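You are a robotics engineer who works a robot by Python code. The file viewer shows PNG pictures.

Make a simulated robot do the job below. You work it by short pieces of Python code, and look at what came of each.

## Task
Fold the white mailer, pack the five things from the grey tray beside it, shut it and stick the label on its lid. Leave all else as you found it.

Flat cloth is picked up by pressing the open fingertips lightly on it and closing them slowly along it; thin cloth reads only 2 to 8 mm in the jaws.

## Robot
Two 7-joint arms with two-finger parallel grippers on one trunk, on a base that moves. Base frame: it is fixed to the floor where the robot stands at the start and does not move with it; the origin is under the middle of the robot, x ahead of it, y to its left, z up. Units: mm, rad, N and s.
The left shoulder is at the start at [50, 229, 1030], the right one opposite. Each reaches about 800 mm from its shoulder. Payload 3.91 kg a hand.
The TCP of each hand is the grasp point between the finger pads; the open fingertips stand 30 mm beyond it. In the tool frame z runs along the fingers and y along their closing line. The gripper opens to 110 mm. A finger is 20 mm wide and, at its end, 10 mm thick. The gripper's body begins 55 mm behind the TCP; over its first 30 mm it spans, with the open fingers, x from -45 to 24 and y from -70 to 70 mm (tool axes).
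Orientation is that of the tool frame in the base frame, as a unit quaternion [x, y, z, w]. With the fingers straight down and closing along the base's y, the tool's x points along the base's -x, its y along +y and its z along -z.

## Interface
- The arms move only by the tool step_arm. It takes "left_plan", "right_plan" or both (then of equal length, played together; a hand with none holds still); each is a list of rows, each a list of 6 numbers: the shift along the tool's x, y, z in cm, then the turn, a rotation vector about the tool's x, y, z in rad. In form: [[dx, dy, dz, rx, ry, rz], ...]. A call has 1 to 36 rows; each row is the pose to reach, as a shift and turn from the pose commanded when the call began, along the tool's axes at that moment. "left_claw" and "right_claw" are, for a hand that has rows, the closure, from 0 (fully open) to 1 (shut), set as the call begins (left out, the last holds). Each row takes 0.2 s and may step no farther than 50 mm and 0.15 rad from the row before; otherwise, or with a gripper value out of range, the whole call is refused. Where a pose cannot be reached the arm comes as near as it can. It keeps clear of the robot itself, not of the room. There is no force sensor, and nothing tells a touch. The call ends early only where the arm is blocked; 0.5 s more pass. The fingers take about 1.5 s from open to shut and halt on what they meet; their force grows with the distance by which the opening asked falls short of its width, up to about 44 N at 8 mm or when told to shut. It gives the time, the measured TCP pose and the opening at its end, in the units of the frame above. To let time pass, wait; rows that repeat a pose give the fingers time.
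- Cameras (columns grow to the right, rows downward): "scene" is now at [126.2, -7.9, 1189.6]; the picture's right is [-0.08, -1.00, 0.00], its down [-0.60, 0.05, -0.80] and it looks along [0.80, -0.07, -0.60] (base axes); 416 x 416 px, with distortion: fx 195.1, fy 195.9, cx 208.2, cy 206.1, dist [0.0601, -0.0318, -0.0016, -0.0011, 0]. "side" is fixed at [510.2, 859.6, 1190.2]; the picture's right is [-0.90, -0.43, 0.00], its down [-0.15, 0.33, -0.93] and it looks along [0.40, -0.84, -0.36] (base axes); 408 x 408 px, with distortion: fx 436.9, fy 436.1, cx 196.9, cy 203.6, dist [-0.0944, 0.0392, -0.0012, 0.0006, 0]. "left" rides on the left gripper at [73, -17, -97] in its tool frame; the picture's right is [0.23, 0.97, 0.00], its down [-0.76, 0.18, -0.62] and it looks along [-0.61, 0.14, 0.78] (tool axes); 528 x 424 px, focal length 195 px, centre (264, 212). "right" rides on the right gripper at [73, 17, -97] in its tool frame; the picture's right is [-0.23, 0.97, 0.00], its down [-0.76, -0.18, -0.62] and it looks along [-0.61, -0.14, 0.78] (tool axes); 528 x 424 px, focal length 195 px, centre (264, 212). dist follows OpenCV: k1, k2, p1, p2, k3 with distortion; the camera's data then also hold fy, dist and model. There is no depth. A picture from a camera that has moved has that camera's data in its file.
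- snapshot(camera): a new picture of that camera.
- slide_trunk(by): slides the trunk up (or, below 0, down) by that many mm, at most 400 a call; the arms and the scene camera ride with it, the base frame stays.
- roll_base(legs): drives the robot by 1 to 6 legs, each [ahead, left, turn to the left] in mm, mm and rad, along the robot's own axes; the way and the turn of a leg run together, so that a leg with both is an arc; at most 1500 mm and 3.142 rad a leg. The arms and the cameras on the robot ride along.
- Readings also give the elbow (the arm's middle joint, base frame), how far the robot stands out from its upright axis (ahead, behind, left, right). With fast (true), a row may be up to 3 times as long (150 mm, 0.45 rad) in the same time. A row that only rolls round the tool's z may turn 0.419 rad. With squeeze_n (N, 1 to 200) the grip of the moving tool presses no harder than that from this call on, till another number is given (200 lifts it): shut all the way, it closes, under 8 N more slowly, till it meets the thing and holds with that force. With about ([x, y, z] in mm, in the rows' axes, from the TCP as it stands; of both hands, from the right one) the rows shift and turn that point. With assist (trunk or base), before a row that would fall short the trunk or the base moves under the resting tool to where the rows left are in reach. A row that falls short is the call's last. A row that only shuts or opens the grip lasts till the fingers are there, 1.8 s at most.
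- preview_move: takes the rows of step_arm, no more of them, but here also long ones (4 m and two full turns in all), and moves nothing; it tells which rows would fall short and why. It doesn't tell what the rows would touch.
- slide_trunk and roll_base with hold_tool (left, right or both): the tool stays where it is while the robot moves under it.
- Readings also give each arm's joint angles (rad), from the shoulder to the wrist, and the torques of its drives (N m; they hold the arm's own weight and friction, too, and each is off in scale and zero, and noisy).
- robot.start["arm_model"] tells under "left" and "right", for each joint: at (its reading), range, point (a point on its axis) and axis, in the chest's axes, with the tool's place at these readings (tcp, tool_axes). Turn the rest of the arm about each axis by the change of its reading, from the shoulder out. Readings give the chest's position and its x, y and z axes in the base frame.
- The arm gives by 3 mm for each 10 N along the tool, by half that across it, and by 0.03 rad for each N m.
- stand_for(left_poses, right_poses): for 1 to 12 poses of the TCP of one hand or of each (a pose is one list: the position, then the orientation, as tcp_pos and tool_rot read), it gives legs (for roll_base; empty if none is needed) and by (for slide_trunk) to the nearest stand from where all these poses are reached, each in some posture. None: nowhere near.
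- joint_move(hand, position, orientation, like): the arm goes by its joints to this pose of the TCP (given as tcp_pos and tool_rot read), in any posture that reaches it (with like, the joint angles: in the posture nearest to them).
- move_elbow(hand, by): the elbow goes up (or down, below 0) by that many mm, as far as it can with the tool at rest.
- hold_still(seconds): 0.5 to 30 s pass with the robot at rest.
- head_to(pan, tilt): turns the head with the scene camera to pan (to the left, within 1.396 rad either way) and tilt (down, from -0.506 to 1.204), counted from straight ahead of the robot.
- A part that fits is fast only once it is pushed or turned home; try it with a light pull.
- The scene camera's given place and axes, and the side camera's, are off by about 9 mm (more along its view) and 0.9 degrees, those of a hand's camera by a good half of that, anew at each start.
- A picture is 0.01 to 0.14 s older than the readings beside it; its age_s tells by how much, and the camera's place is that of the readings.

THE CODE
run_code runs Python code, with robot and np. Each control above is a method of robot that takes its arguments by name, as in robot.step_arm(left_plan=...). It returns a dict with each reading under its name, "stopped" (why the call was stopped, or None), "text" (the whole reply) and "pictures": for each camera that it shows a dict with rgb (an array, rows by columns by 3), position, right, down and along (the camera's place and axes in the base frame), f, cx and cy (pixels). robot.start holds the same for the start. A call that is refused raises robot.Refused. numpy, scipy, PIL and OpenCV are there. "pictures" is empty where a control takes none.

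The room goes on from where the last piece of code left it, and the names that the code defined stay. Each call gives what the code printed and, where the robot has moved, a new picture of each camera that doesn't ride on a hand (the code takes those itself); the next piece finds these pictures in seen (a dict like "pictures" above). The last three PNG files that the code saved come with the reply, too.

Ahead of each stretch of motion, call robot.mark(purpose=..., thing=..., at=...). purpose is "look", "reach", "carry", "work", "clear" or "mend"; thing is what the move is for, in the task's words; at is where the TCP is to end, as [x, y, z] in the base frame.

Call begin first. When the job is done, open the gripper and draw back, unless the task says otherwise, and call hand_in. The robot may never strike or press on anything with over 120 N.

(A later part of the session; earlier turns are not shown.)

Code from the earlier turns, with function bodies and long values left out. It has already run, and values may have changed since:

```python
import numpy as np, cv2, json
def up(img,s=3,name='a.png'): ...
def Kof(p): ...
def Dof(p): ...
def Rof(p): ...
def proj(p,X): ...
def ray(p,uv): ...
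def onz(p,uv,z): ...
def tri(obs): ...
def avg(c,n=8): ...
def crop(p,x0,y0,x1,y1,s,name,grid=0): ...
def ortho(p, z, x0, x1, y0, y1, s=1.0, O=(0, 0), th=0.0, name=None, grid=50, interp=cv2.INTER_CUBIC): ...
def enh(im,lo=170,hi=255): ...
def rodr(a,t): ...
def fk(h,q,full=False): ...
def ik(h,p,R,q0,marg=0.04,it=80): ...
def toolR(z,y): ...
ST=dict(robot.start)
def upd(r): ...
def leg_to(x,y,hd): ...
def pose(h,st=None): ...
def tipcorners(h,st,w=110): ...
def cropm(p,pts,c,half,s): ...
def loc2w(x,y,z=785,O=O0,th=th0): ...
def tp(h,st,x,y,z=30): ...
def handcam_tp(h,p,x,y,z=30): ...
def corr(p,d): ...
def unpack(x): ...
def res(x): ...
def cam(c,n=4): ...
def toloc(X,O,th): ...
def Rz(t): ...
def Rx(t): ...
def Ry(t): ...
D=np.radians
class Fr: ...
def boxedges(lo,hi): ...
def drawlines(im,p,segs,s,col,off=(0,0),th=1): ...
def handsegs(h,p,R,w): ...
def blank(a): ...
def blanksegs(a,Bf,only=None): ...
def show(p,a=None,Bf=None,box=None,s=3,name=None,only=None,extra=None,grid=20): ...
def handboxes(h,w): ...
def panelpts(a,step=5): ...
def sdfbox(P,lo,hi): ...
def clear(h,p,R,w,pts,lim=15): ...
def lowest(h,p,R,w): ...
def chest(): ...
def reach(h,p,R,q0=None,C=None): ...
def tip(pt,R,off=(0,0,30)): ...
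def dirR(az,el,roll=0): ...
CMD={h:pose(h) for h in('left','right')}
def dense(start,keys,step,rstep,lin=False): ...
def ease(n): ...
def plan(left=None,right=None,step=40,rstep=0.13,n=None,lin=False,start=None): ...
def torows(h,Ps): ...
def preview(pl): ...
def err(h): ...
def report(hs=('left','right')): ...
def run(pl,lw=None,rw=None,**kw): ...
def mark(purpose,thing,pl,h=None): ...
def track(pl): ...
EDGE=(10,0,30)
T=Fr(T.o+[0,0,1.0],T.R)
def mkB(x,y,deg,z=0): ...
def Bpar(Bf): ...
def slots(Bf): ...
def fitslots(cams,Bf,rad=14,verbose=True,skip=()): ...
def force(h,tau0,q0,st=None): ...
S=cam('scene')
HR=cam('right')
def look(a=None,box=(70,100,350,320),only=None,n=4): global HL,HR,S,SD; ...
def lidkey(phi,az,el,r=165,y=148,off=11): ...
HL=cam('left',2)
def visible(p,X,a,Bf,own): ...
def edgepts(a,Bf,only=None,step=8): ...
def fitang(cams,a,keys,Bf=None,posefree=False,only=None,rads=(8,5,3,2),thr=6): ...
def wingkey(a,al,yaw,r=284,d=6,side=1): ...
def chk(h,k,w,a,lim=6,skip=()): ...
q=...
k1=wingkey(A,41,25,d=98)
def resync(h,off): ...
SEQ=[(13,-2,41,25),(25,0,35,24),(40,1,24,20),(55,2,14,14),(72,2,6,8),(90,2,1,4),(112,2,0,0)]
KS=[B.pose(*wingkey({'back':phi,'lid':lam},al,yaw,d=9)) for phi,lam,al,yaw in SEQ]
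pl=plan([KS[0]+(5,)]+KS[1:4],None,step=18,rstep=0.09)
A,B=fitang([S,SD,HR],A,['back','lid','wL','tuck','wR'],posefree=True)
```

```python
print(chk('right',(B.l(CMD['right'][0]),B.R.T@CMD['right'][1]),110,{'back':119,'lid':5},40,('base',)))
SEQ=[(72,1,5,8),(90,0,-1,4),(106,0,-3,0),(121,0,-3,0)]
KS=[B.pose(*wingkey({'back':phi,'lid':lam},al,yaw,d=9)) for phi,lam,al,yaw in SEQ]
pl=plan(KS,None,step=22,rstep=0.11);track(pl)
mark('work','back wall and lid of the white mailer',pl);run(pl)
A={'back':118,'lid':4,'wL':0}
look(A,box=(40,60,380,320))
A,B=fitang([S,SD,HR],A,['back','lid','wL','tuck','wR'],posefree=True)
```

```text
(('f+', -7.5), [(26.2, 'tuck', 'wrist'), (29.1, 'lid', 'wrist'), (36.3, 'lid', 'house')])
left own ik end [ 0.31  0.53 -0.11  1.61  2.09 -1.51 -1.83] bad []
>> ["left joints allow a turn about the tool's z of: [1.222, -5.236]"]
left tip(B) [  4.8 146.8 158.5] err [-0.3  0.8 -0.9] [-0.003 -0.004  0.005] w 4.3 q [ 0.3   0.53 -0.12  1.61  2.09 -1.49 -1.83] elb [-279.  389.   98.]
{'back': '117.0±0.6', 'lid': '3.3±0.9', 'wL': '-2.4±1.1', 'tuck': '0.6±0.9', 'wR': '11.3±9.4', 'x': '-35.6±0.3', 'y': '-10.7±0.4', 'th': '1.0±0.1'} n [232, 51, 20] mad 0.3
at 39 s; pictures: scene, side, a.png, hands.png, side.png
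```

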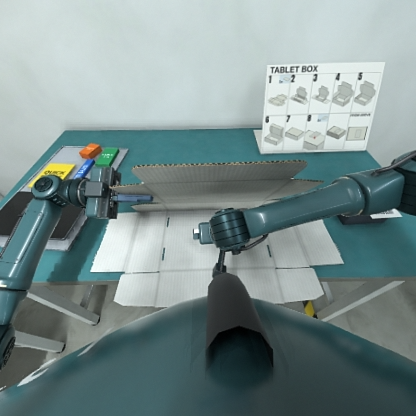

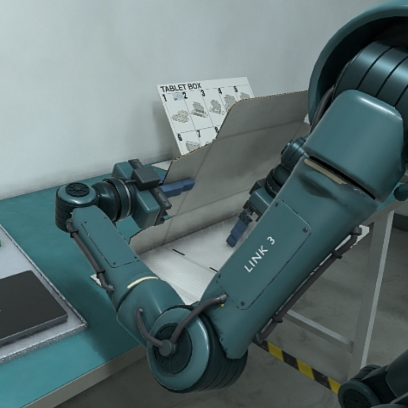

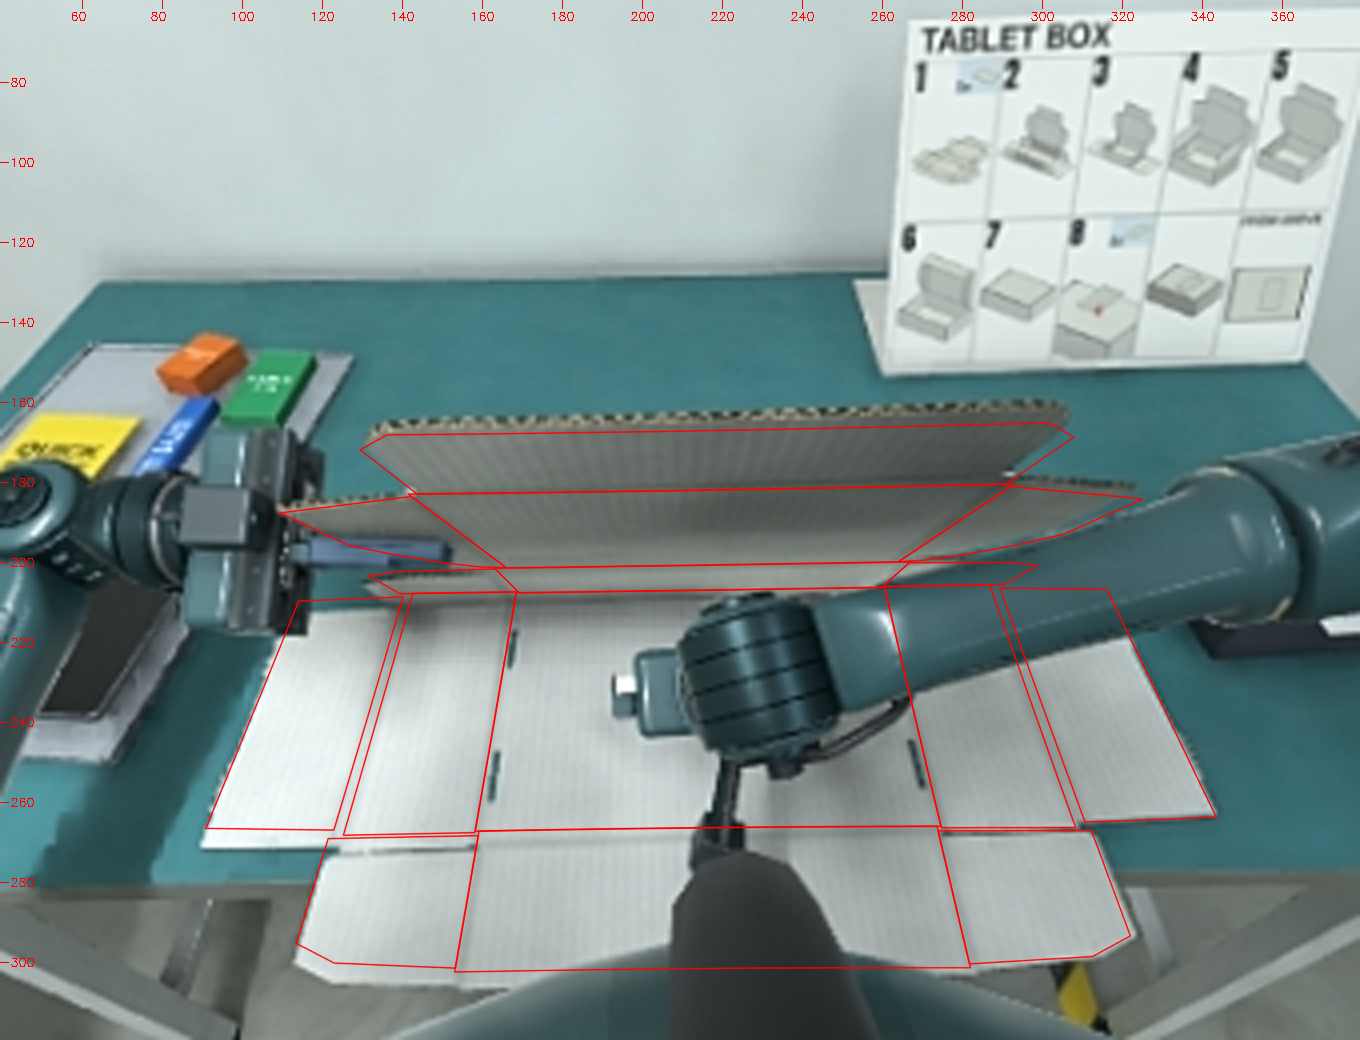

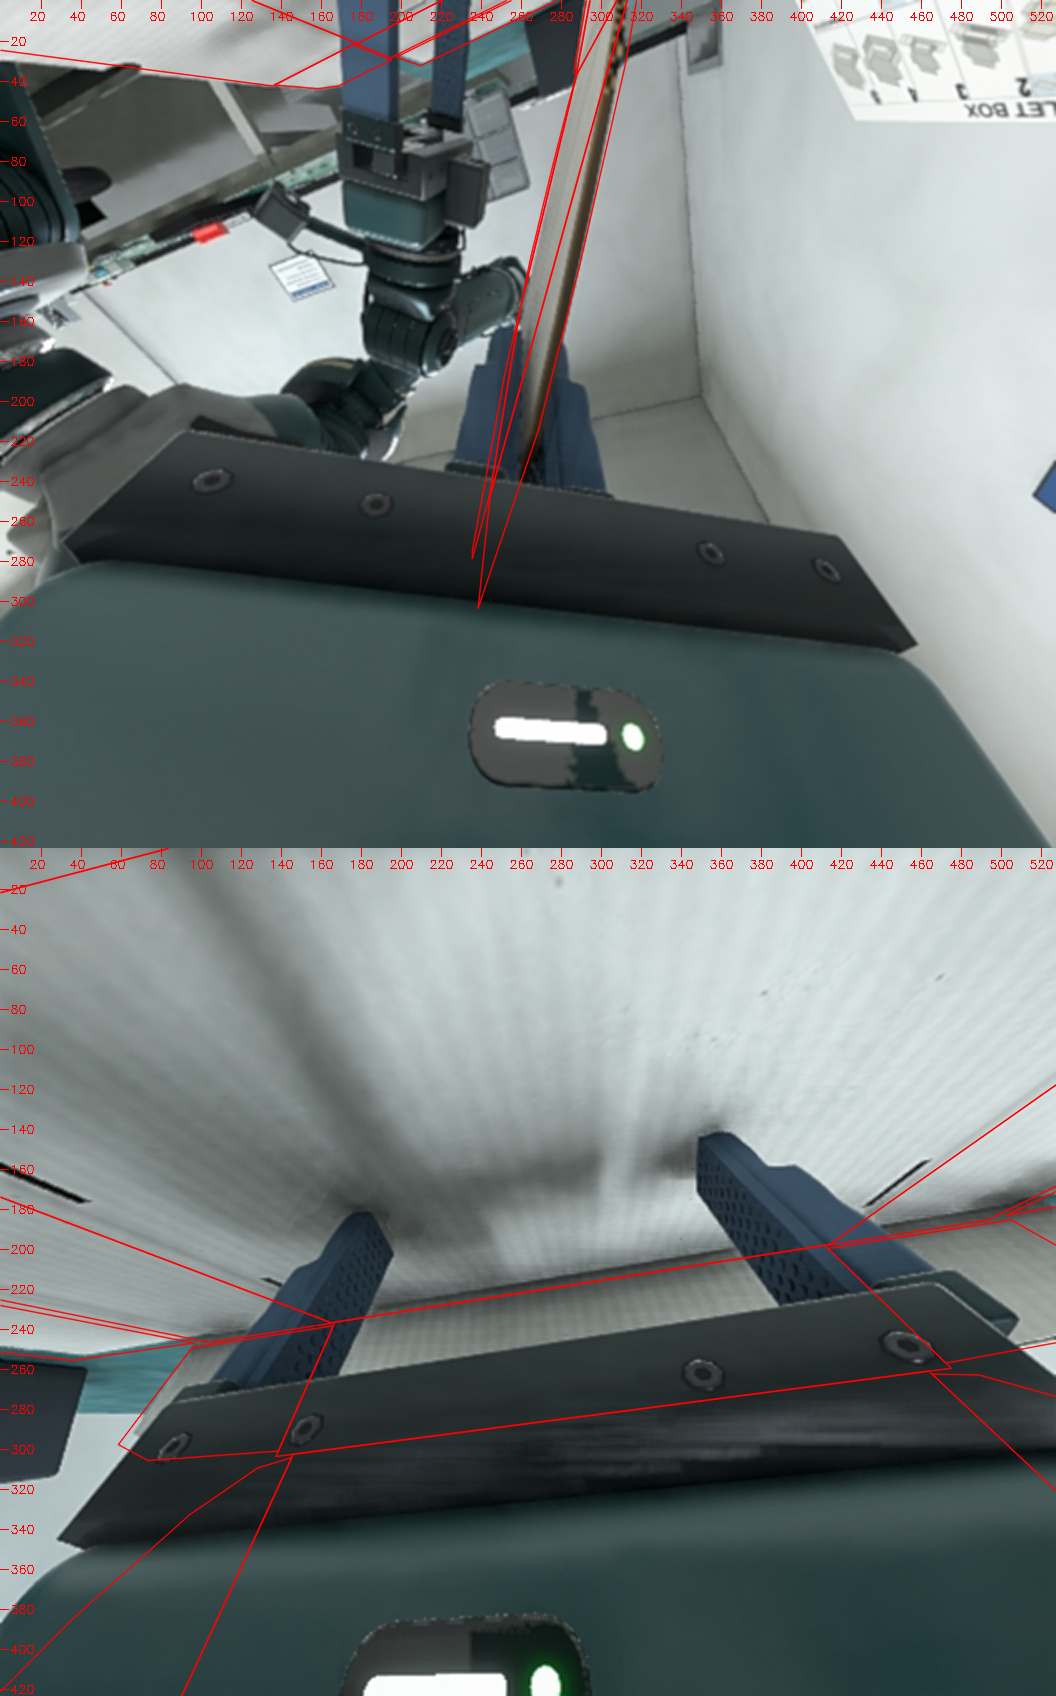

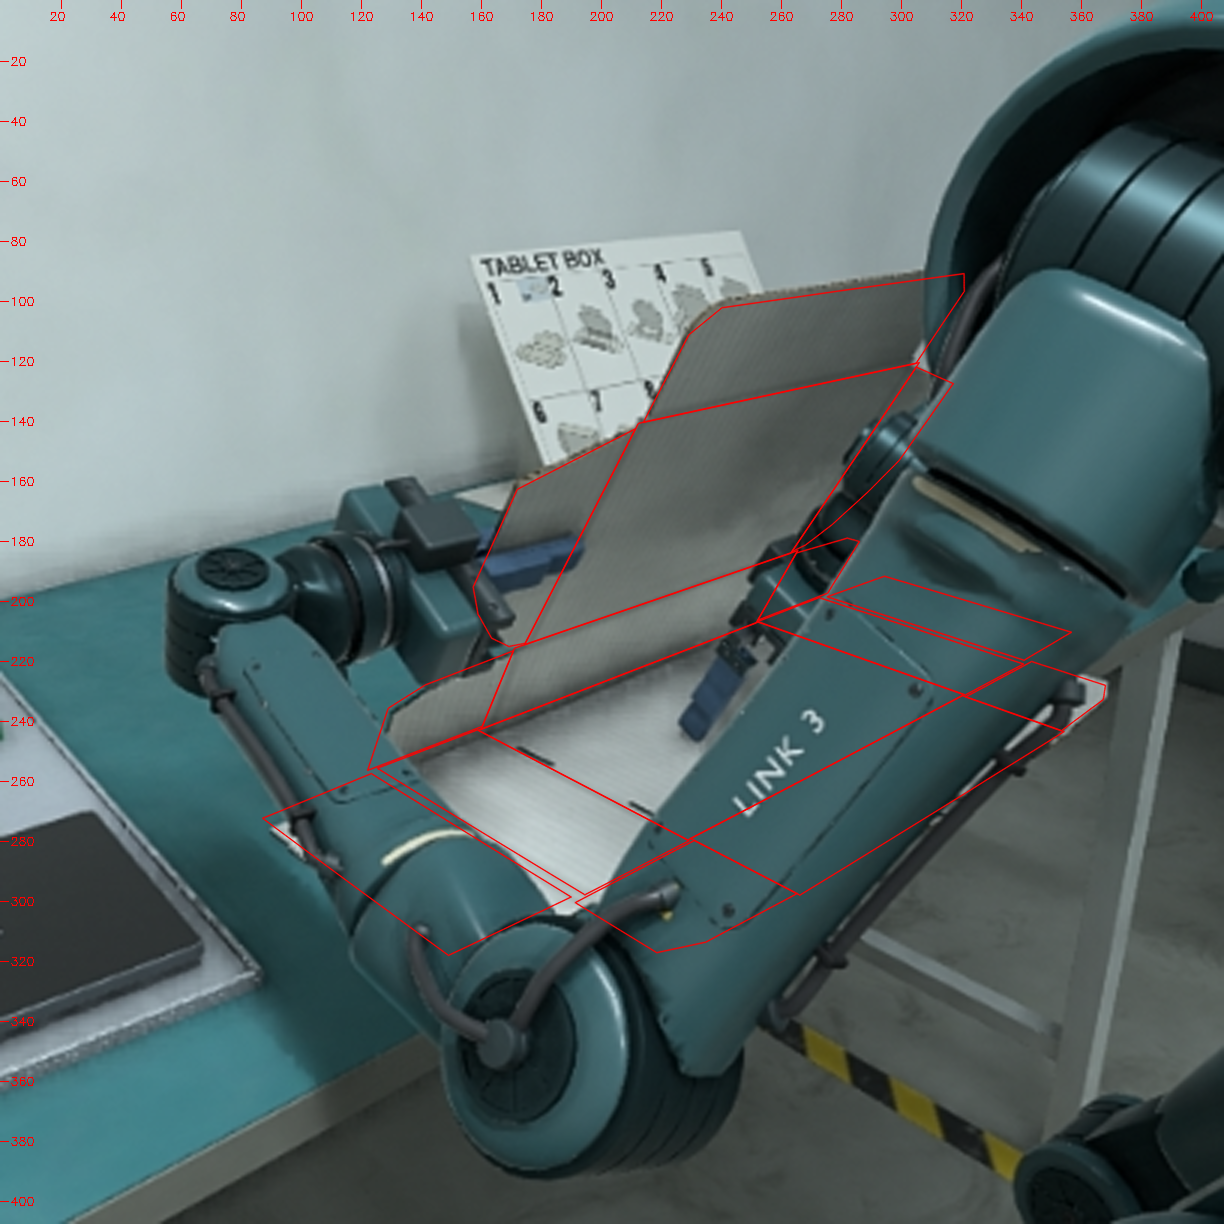

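```python
KS=[B.pose(*wingkey({'back':phi,'lid':0},0,0,d=12)) for phi in (105,88)]
pl=plan(KS,None,step=18,rstep=0.1);track(pl)
mark('clear','back wall and lid of the white mailer',pl);run(pl,lw=80)
S=cam('scene');SD=cam('side');HR=cam('right');HL=cam('left')
show(S,None,B,(40,60,380,320),3,'s0.png')
best=None
for b0 in(78,88,98):
    A_,B_=fitang([S,SD,HL],{'back':b0,'wL':15},['back','lid','wL','tuck','wR'],posefree=True)
```

```text
left own ik end [ 0.62  0.51 -0.27  1.26  2.13 -1.48 -1.32] bad []
>> ["left joints allow a turn about the tool's z of: [1.745, -4.712]"]
left tip(B) [108.3 148.8 185.6] err [ 2.  -0.2  0.9] [ 0.003 -0.001 -0.004] w 79.8 q [ 0.63  0.5  -0.27  1.24  2.13 -1.49 -1.32] elb [-189.  384.  139.]
{'back': '70.5±0.3', 'lid': '3.3±0.4', 'wL': '18.3±0.5', 'tuck': '17.0±1.0', 'wR': '0.5±0.7', 'x': '-41.4±0.2', 'y': '-9.5±0.3', 'th': '2.8±0.1'} n [282, 129, 61] mad 0.26
{'back': '74.0±1.0', 'lid': '5.0±1.3', 'wL': '8.9±1.4', 'tuck': '-18.5±1.0', 'wR': '30.5±4.4', 'x': '-41.2±0.2', 'y': '-10.0±0.4', 'th': '2.8±0.1'} n [271, 121, 14] mad 0.26
{'back': '75.6±0.8', 'lid': '20.6±1.4', 'wL': '40.0±1.2', 'tuck': '7.3±2.5', 'wR': '18.7±3.3', 'x': '-41.2±0.2', 'y': '-9.3±0.4', 'th': '2.8±0.1'} n [213, 90, 2] mad 0.25
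at 40 s; pictures: scene, side, s0.png
```

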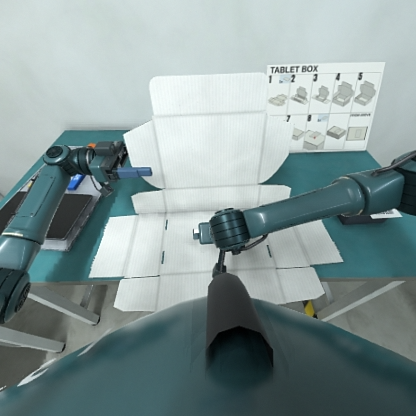

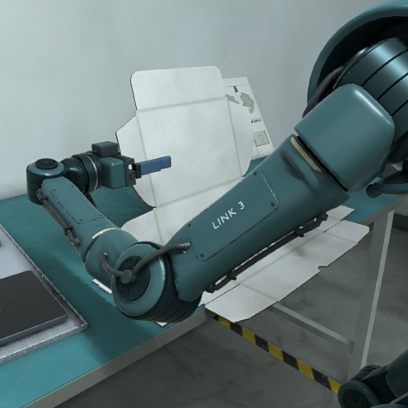

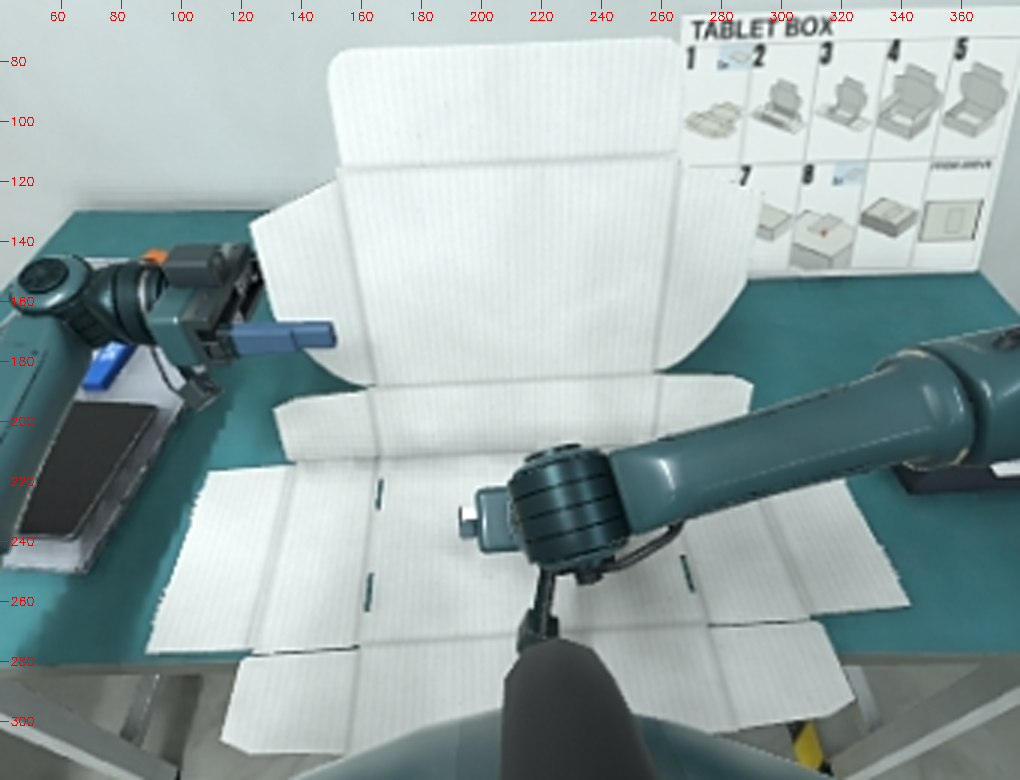

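```python
report();print(ST['right_joint torques'],ST['left_joint torques'],ST['time'])
S=cam('scene');SD=cam('side');HR=cam('right');HL=cam('left')
A,B=fitang([S,SD,HL],{'back':71,'lid':2,'wL':18},['back','lid','wL','tuck','wR','front','ebL'],Bf=mkB(-41.3,-9.5,2.8),posefree=True,rads=(4,3,2))
look(A,box=(40,60,380,320))
```

```text
left tip(B) [108.3 148.8 185.6] err [ 2.  -0.2  0.9] [ 0.003 -0.001 -0.004] w 79.8 q [ 0.63  0.5  -0.27  1.24  2.13 -1.49 -1.32] elb [-189.  384.  139.]
right tip(B) [  2.7 -12.    5.5] err [ 1.  -0.4  7.8] [-0.    -0.013 -0.006] w 109.9 q [ 1.34  0.34 -1.87  1.99 -2.48  1.41 -1.38] elb [ -90. -308.  271.]
[10.68, -0.84, 5.49, 0.8, -0.46, 0.02, 0.0] [10.4, 2.07, 4.62, 4.84, 0.78, 0.13, 0.15] 40.4
{'back': '70.8±0.4', 'lid': '4.0±0.5', 'wL': '16.6±0.6', 'tuck': '-8.1±1.4', 'wR': '-1.8±0.8', 'front': '0.0±0.4', 'ebL': '2.6±1.8', 'x': '-41.5±0.3', 'y': '-10.0±0.3', 'th': '2.8±0.1'} n [279, 137, 61] mad 0.25
at 40 s; pictures: a.png, hands.png, side.png
```

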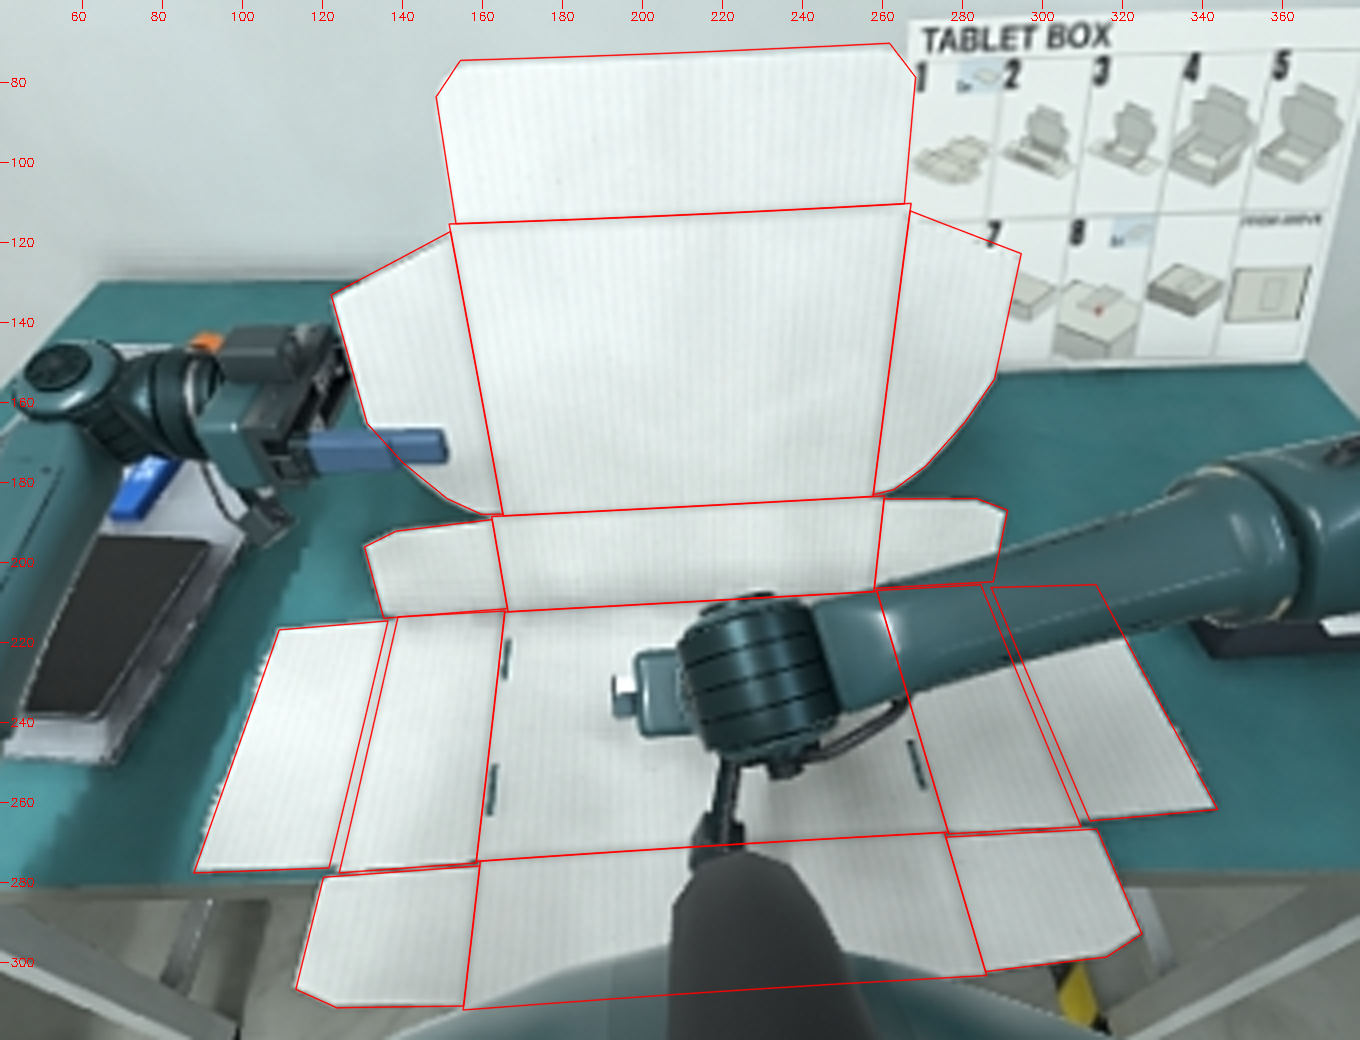

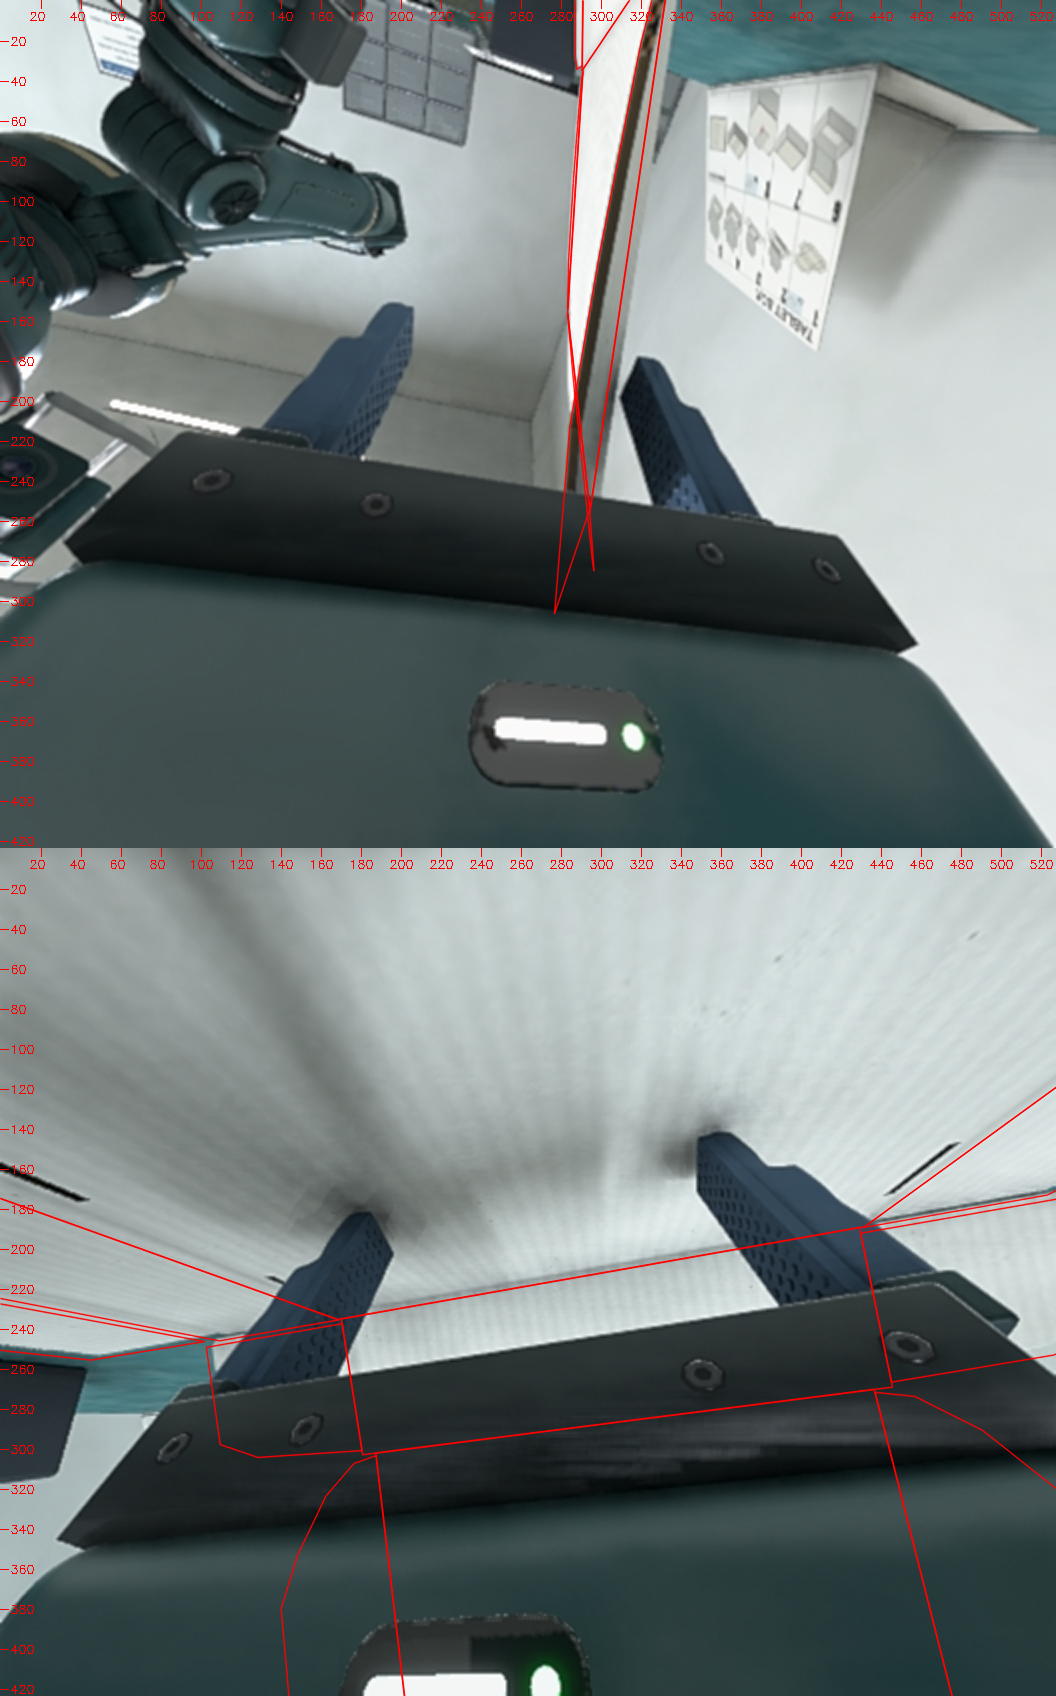

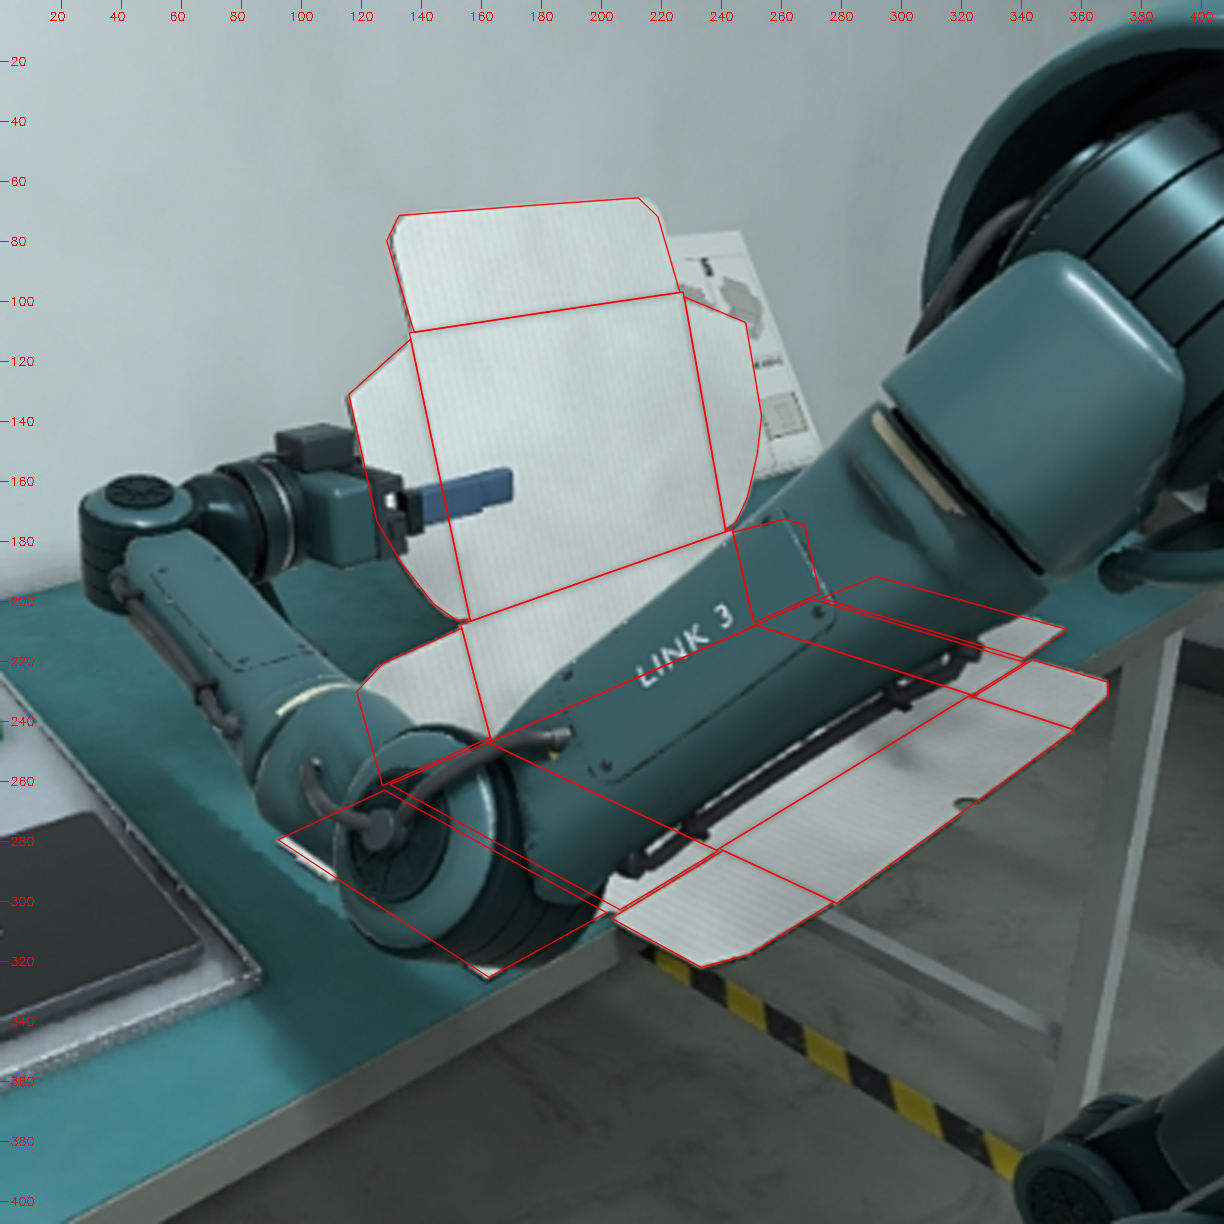

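```python
LOG=[]
def upd(r):
    for k,v in r.items():
        if k not in('pictures',): ST[k]=v
    LOG.append({k:v for k,v in ST.items() if k not in('pictures','arm_model')});return r
CMD['right']=pose('right')
pe=B.l(CMD['right'][0]+CMD['right'][1]@np.array(EDGE));print(pe)
A['tuck']=0;A['ebL']=0;A['wR']=0
RA=dirR(0,54,0)
kR=tip([pe[0],pe[1],pe[2]-6],RA,EDGE)
print(chk('right',kR,110,{'back':130,'lid':-3},40,('base',)))
pl=plan([B.pose(*wingkey(A,15,0,d=9))],[B.pose(*kR)],step=10,rstep=0.07);track(pl)
mark('work','back wall and lid of the white mailer',pl);run(pl,lw=5,squeeze_n=10)
print(ST['right_joint torques'],ST['left_joint torques'])
SEQ=[(90,-2,5),(110,-5,-8),(134,-8,-15)]
KS=[B.pose(*wingkey({'back':phi,'lid':lam},al,0,d=9)) for phi,lam,al in SEQ]
for phi,lam,al in SEQ:
    a={'back':phi,'lid':lam,'wL':al};print(chk('left',wingkey(a,al,0,d=9),5,a,12,('wL','lid')))
pl=plan(KS,None,step=20,rstep=0.1);track(pl);preview(pl)
```

```text
[ -0.43  -13.296   0.409]
(('f+', -5.6), [(17.8, 'tuck', 'wrist'), (18.6, 'lid', 'wrist'), (21.1, 'lid', 'house'), (31.4, 'lid', 'neck')])
left own ik end [ 0.54  0.56 -0.27  1.42  2.02 -1.15 -1.  ] bad []
right own ik end [ 1.31  0.33 -1.91  2.01 -2.61  1.45 -1.29] bad []
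>> ["left joints allow a turn about the tool's z of: [2.094, -4.363]", "right joints allow a turn about the tool's z of: [4.712, -2.443]"]
left tip(B) [152.7 146.5 178.7] err [0.8 0.8 1.5] [-0.002 -0.002  0.008] w 56.5 q [ 0.54  0.57 -0.28  1.42  2.02 -1.14 -1.  ] elb [-194.  407.  130.]
right tip(B) [  7.  -13.7   6.7] err [-0.9 -0.7  6.2] [ 0.001 -0.01   0.012] w 109.8 q [ 1.32  0.33 -1.91  2.02 -2.62  1.46 -1.3 ] elb [ -94. -302.  266.]
[5.93, 0.07, 1.6, 0.57, 1.05, -0.46, 0.24] [8.95, 2.9, 5.53, 5.47, 0.67, 0.2, 0.17]
(('cam', 87.2), [])
(('cam', 77.2), [])
(('cam', 61.9), [])
left own ik end [ 0.28  0.6  -0.16  1.69  2.06 -1.57 -1.89] bad []
preview 12 rows: every row is in reach
at 42 s; pictures: scene, side
```

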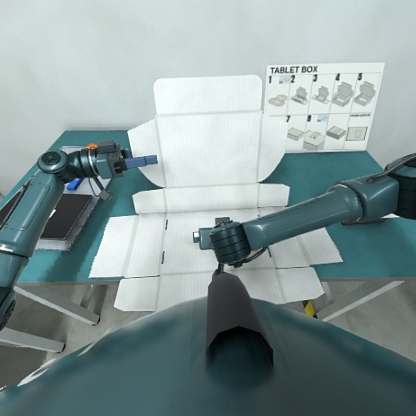

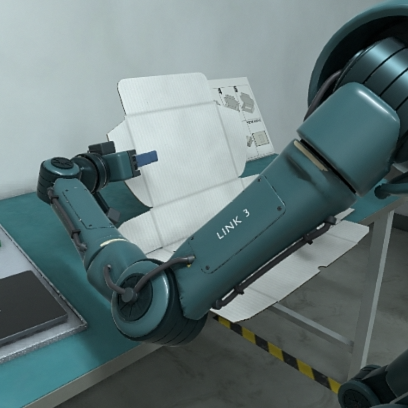

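```python
r=robot.snapshot(camera='left');print(r['text']);upd(r) if 'left_width' in r else None
look(A,box=(40,60,380,320))
A1,B1=fitang([S,SD,HL],A,['back','lid','wL'],posefree=True,rads=(6,4,3,2))
```

```text
taken
{'back': '69.1±0.3', 'lid': '2.8±0.4', 'wL': '22.8±0.4', 'x': '-41.6±0.2', 'y': '-9.8±0.4', 'th': '2.7±0.1'} n [284, 136, 59] mad 0.26
at 45 s; pictures: a.png, hands.png, side.png
```

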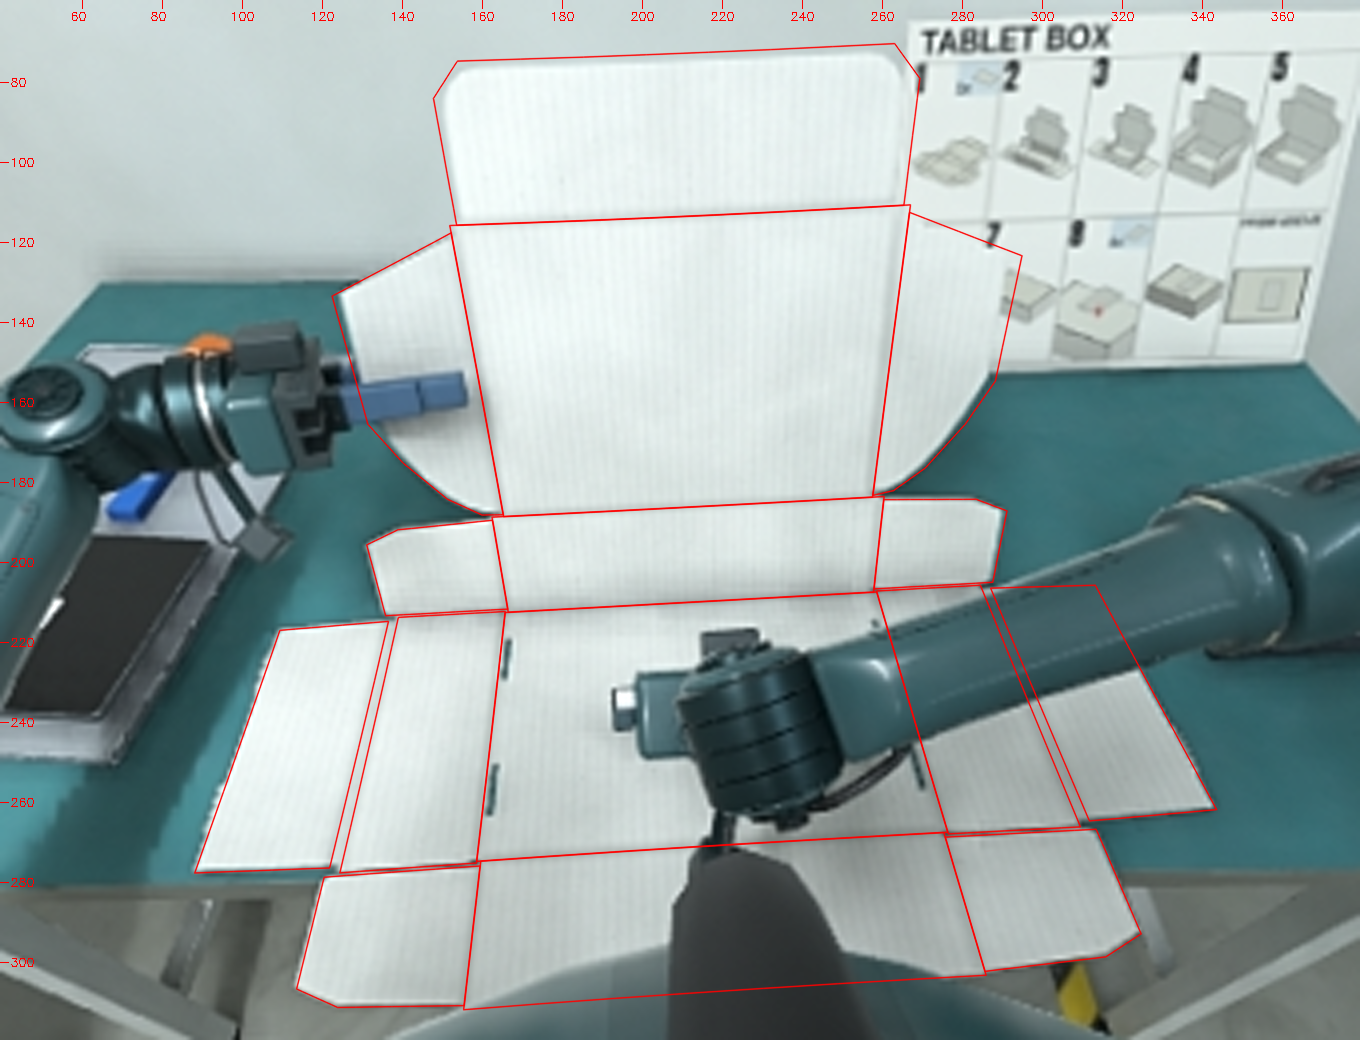

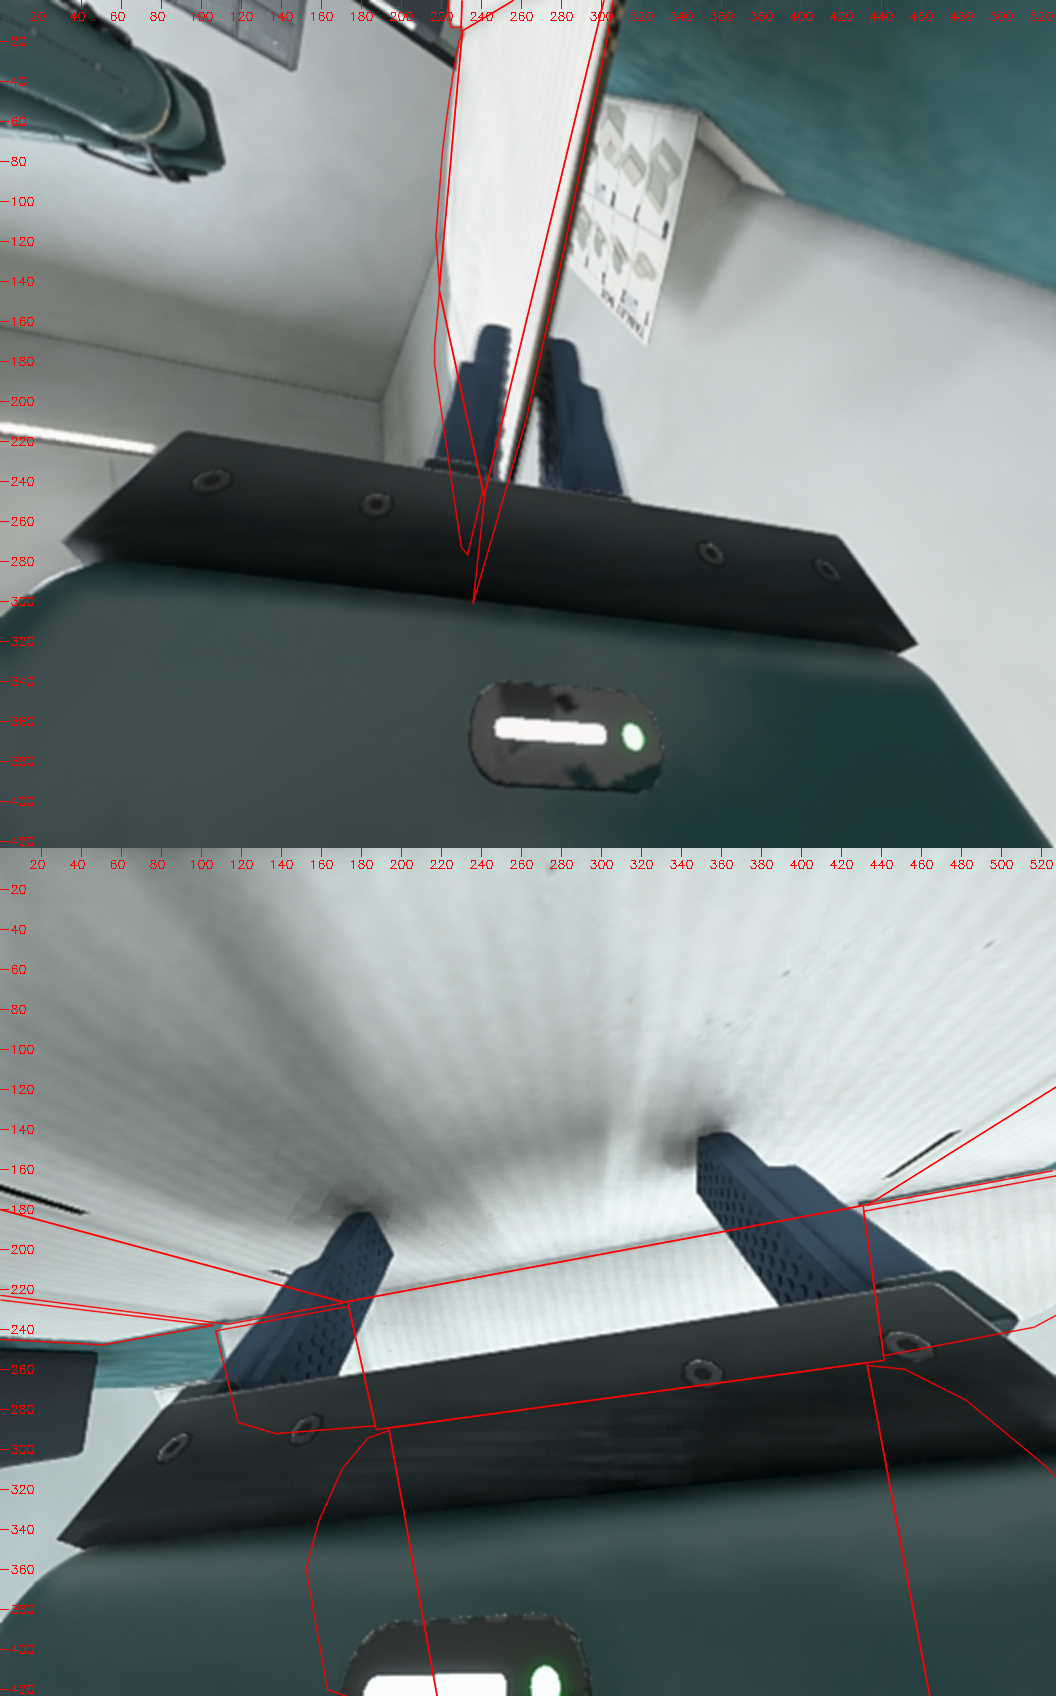

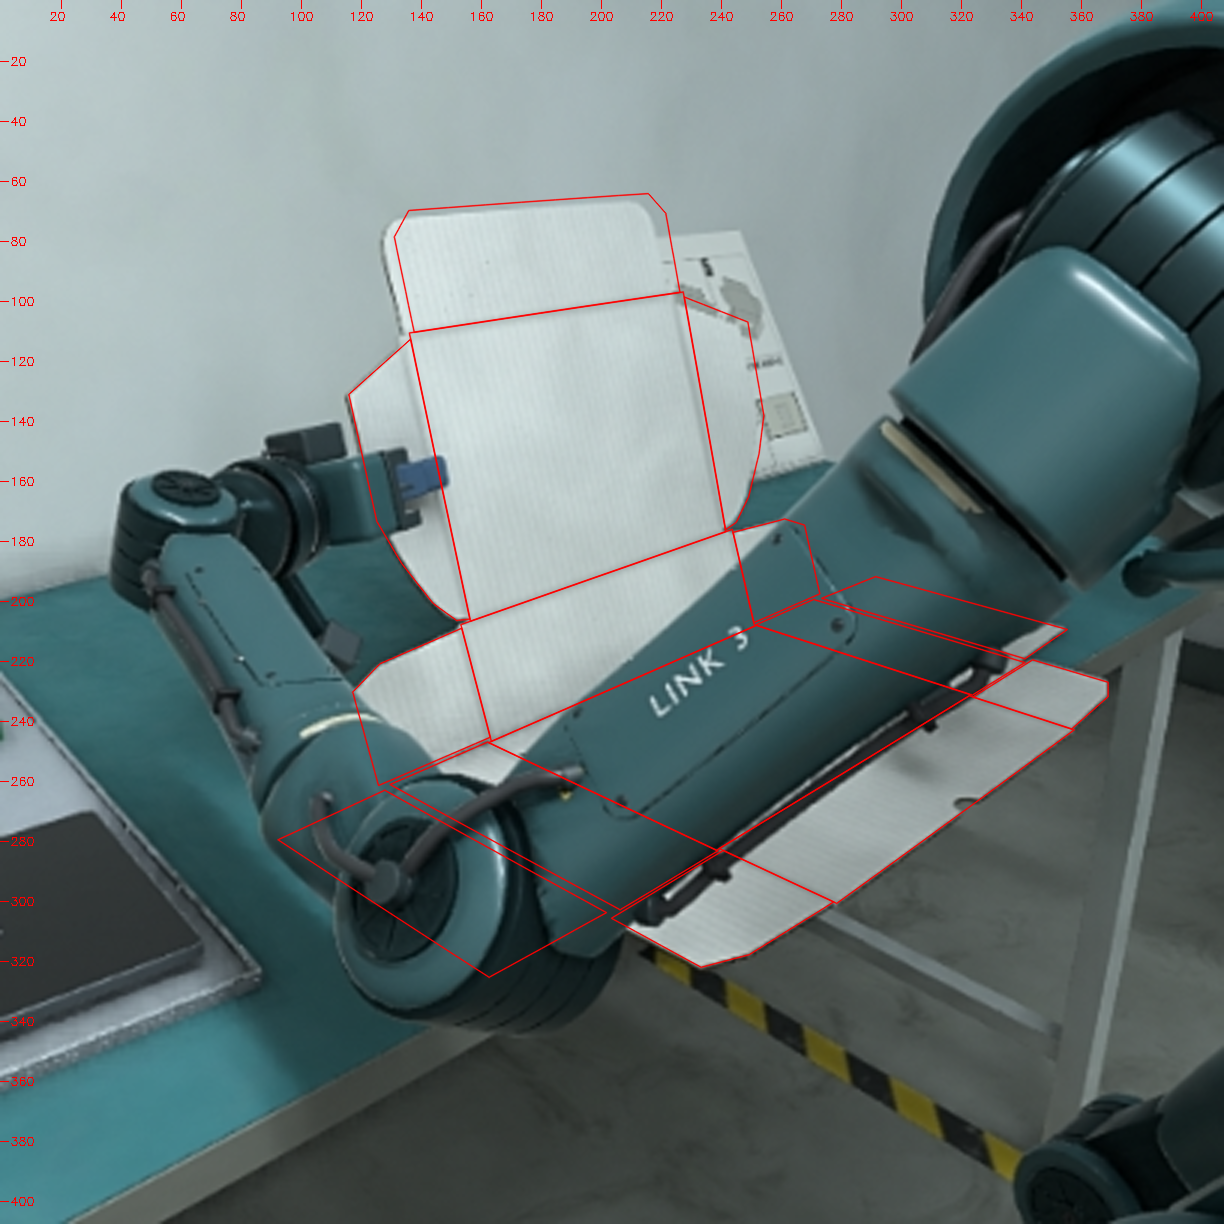

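```python
A=A1
pl=plan(KS,None,step=20,rstep=0.1)
mark('work','back wall and lid of the white mailer',pl);run(pl)
print(ST['right_joint torques'],ST['left_joint torques'])
A={'back':129,'lid':-2,'wL':-12}
A,B=fitang([cam('scene'),cam('side'),cam('left'),cam('right')],A,['back','lid','wL'],posefree=True,rads=(6,4,3,2))
look(A,box=(40,60,380,320))
```

```text
>> ["left joints allow a turn about the tool's z of: [1.222, -5.411]"]
left tip(B) [-11.8 145.6 145.6] err [3.5 0.2 1.2] [-0.006 -0.007  0.019] w 5.4 q [ 0.28  0.6  -0.14  1.7   2.06 -1.56 -1.88] elb [-256.  419.  104.]
[6.67, 0.04, 2.11, 0.25, 1.3, -0.43, 0.23] [4.32, 3.11, 2.07, 4.68, 0.14, -1.98, 0.03]
{'back': '128.3±0.4', 'lid': '-2.5±0.5', 'wL': '-10.7±0.4', 'x': '-41.6±0.3', 'y': '-8.5±0.5', 'th': '3.0±0.1'} n [187, 39, 94, 17] mad 0.47
at 48 s; pictures: scene, side, a.png, hands.png, side.png
```

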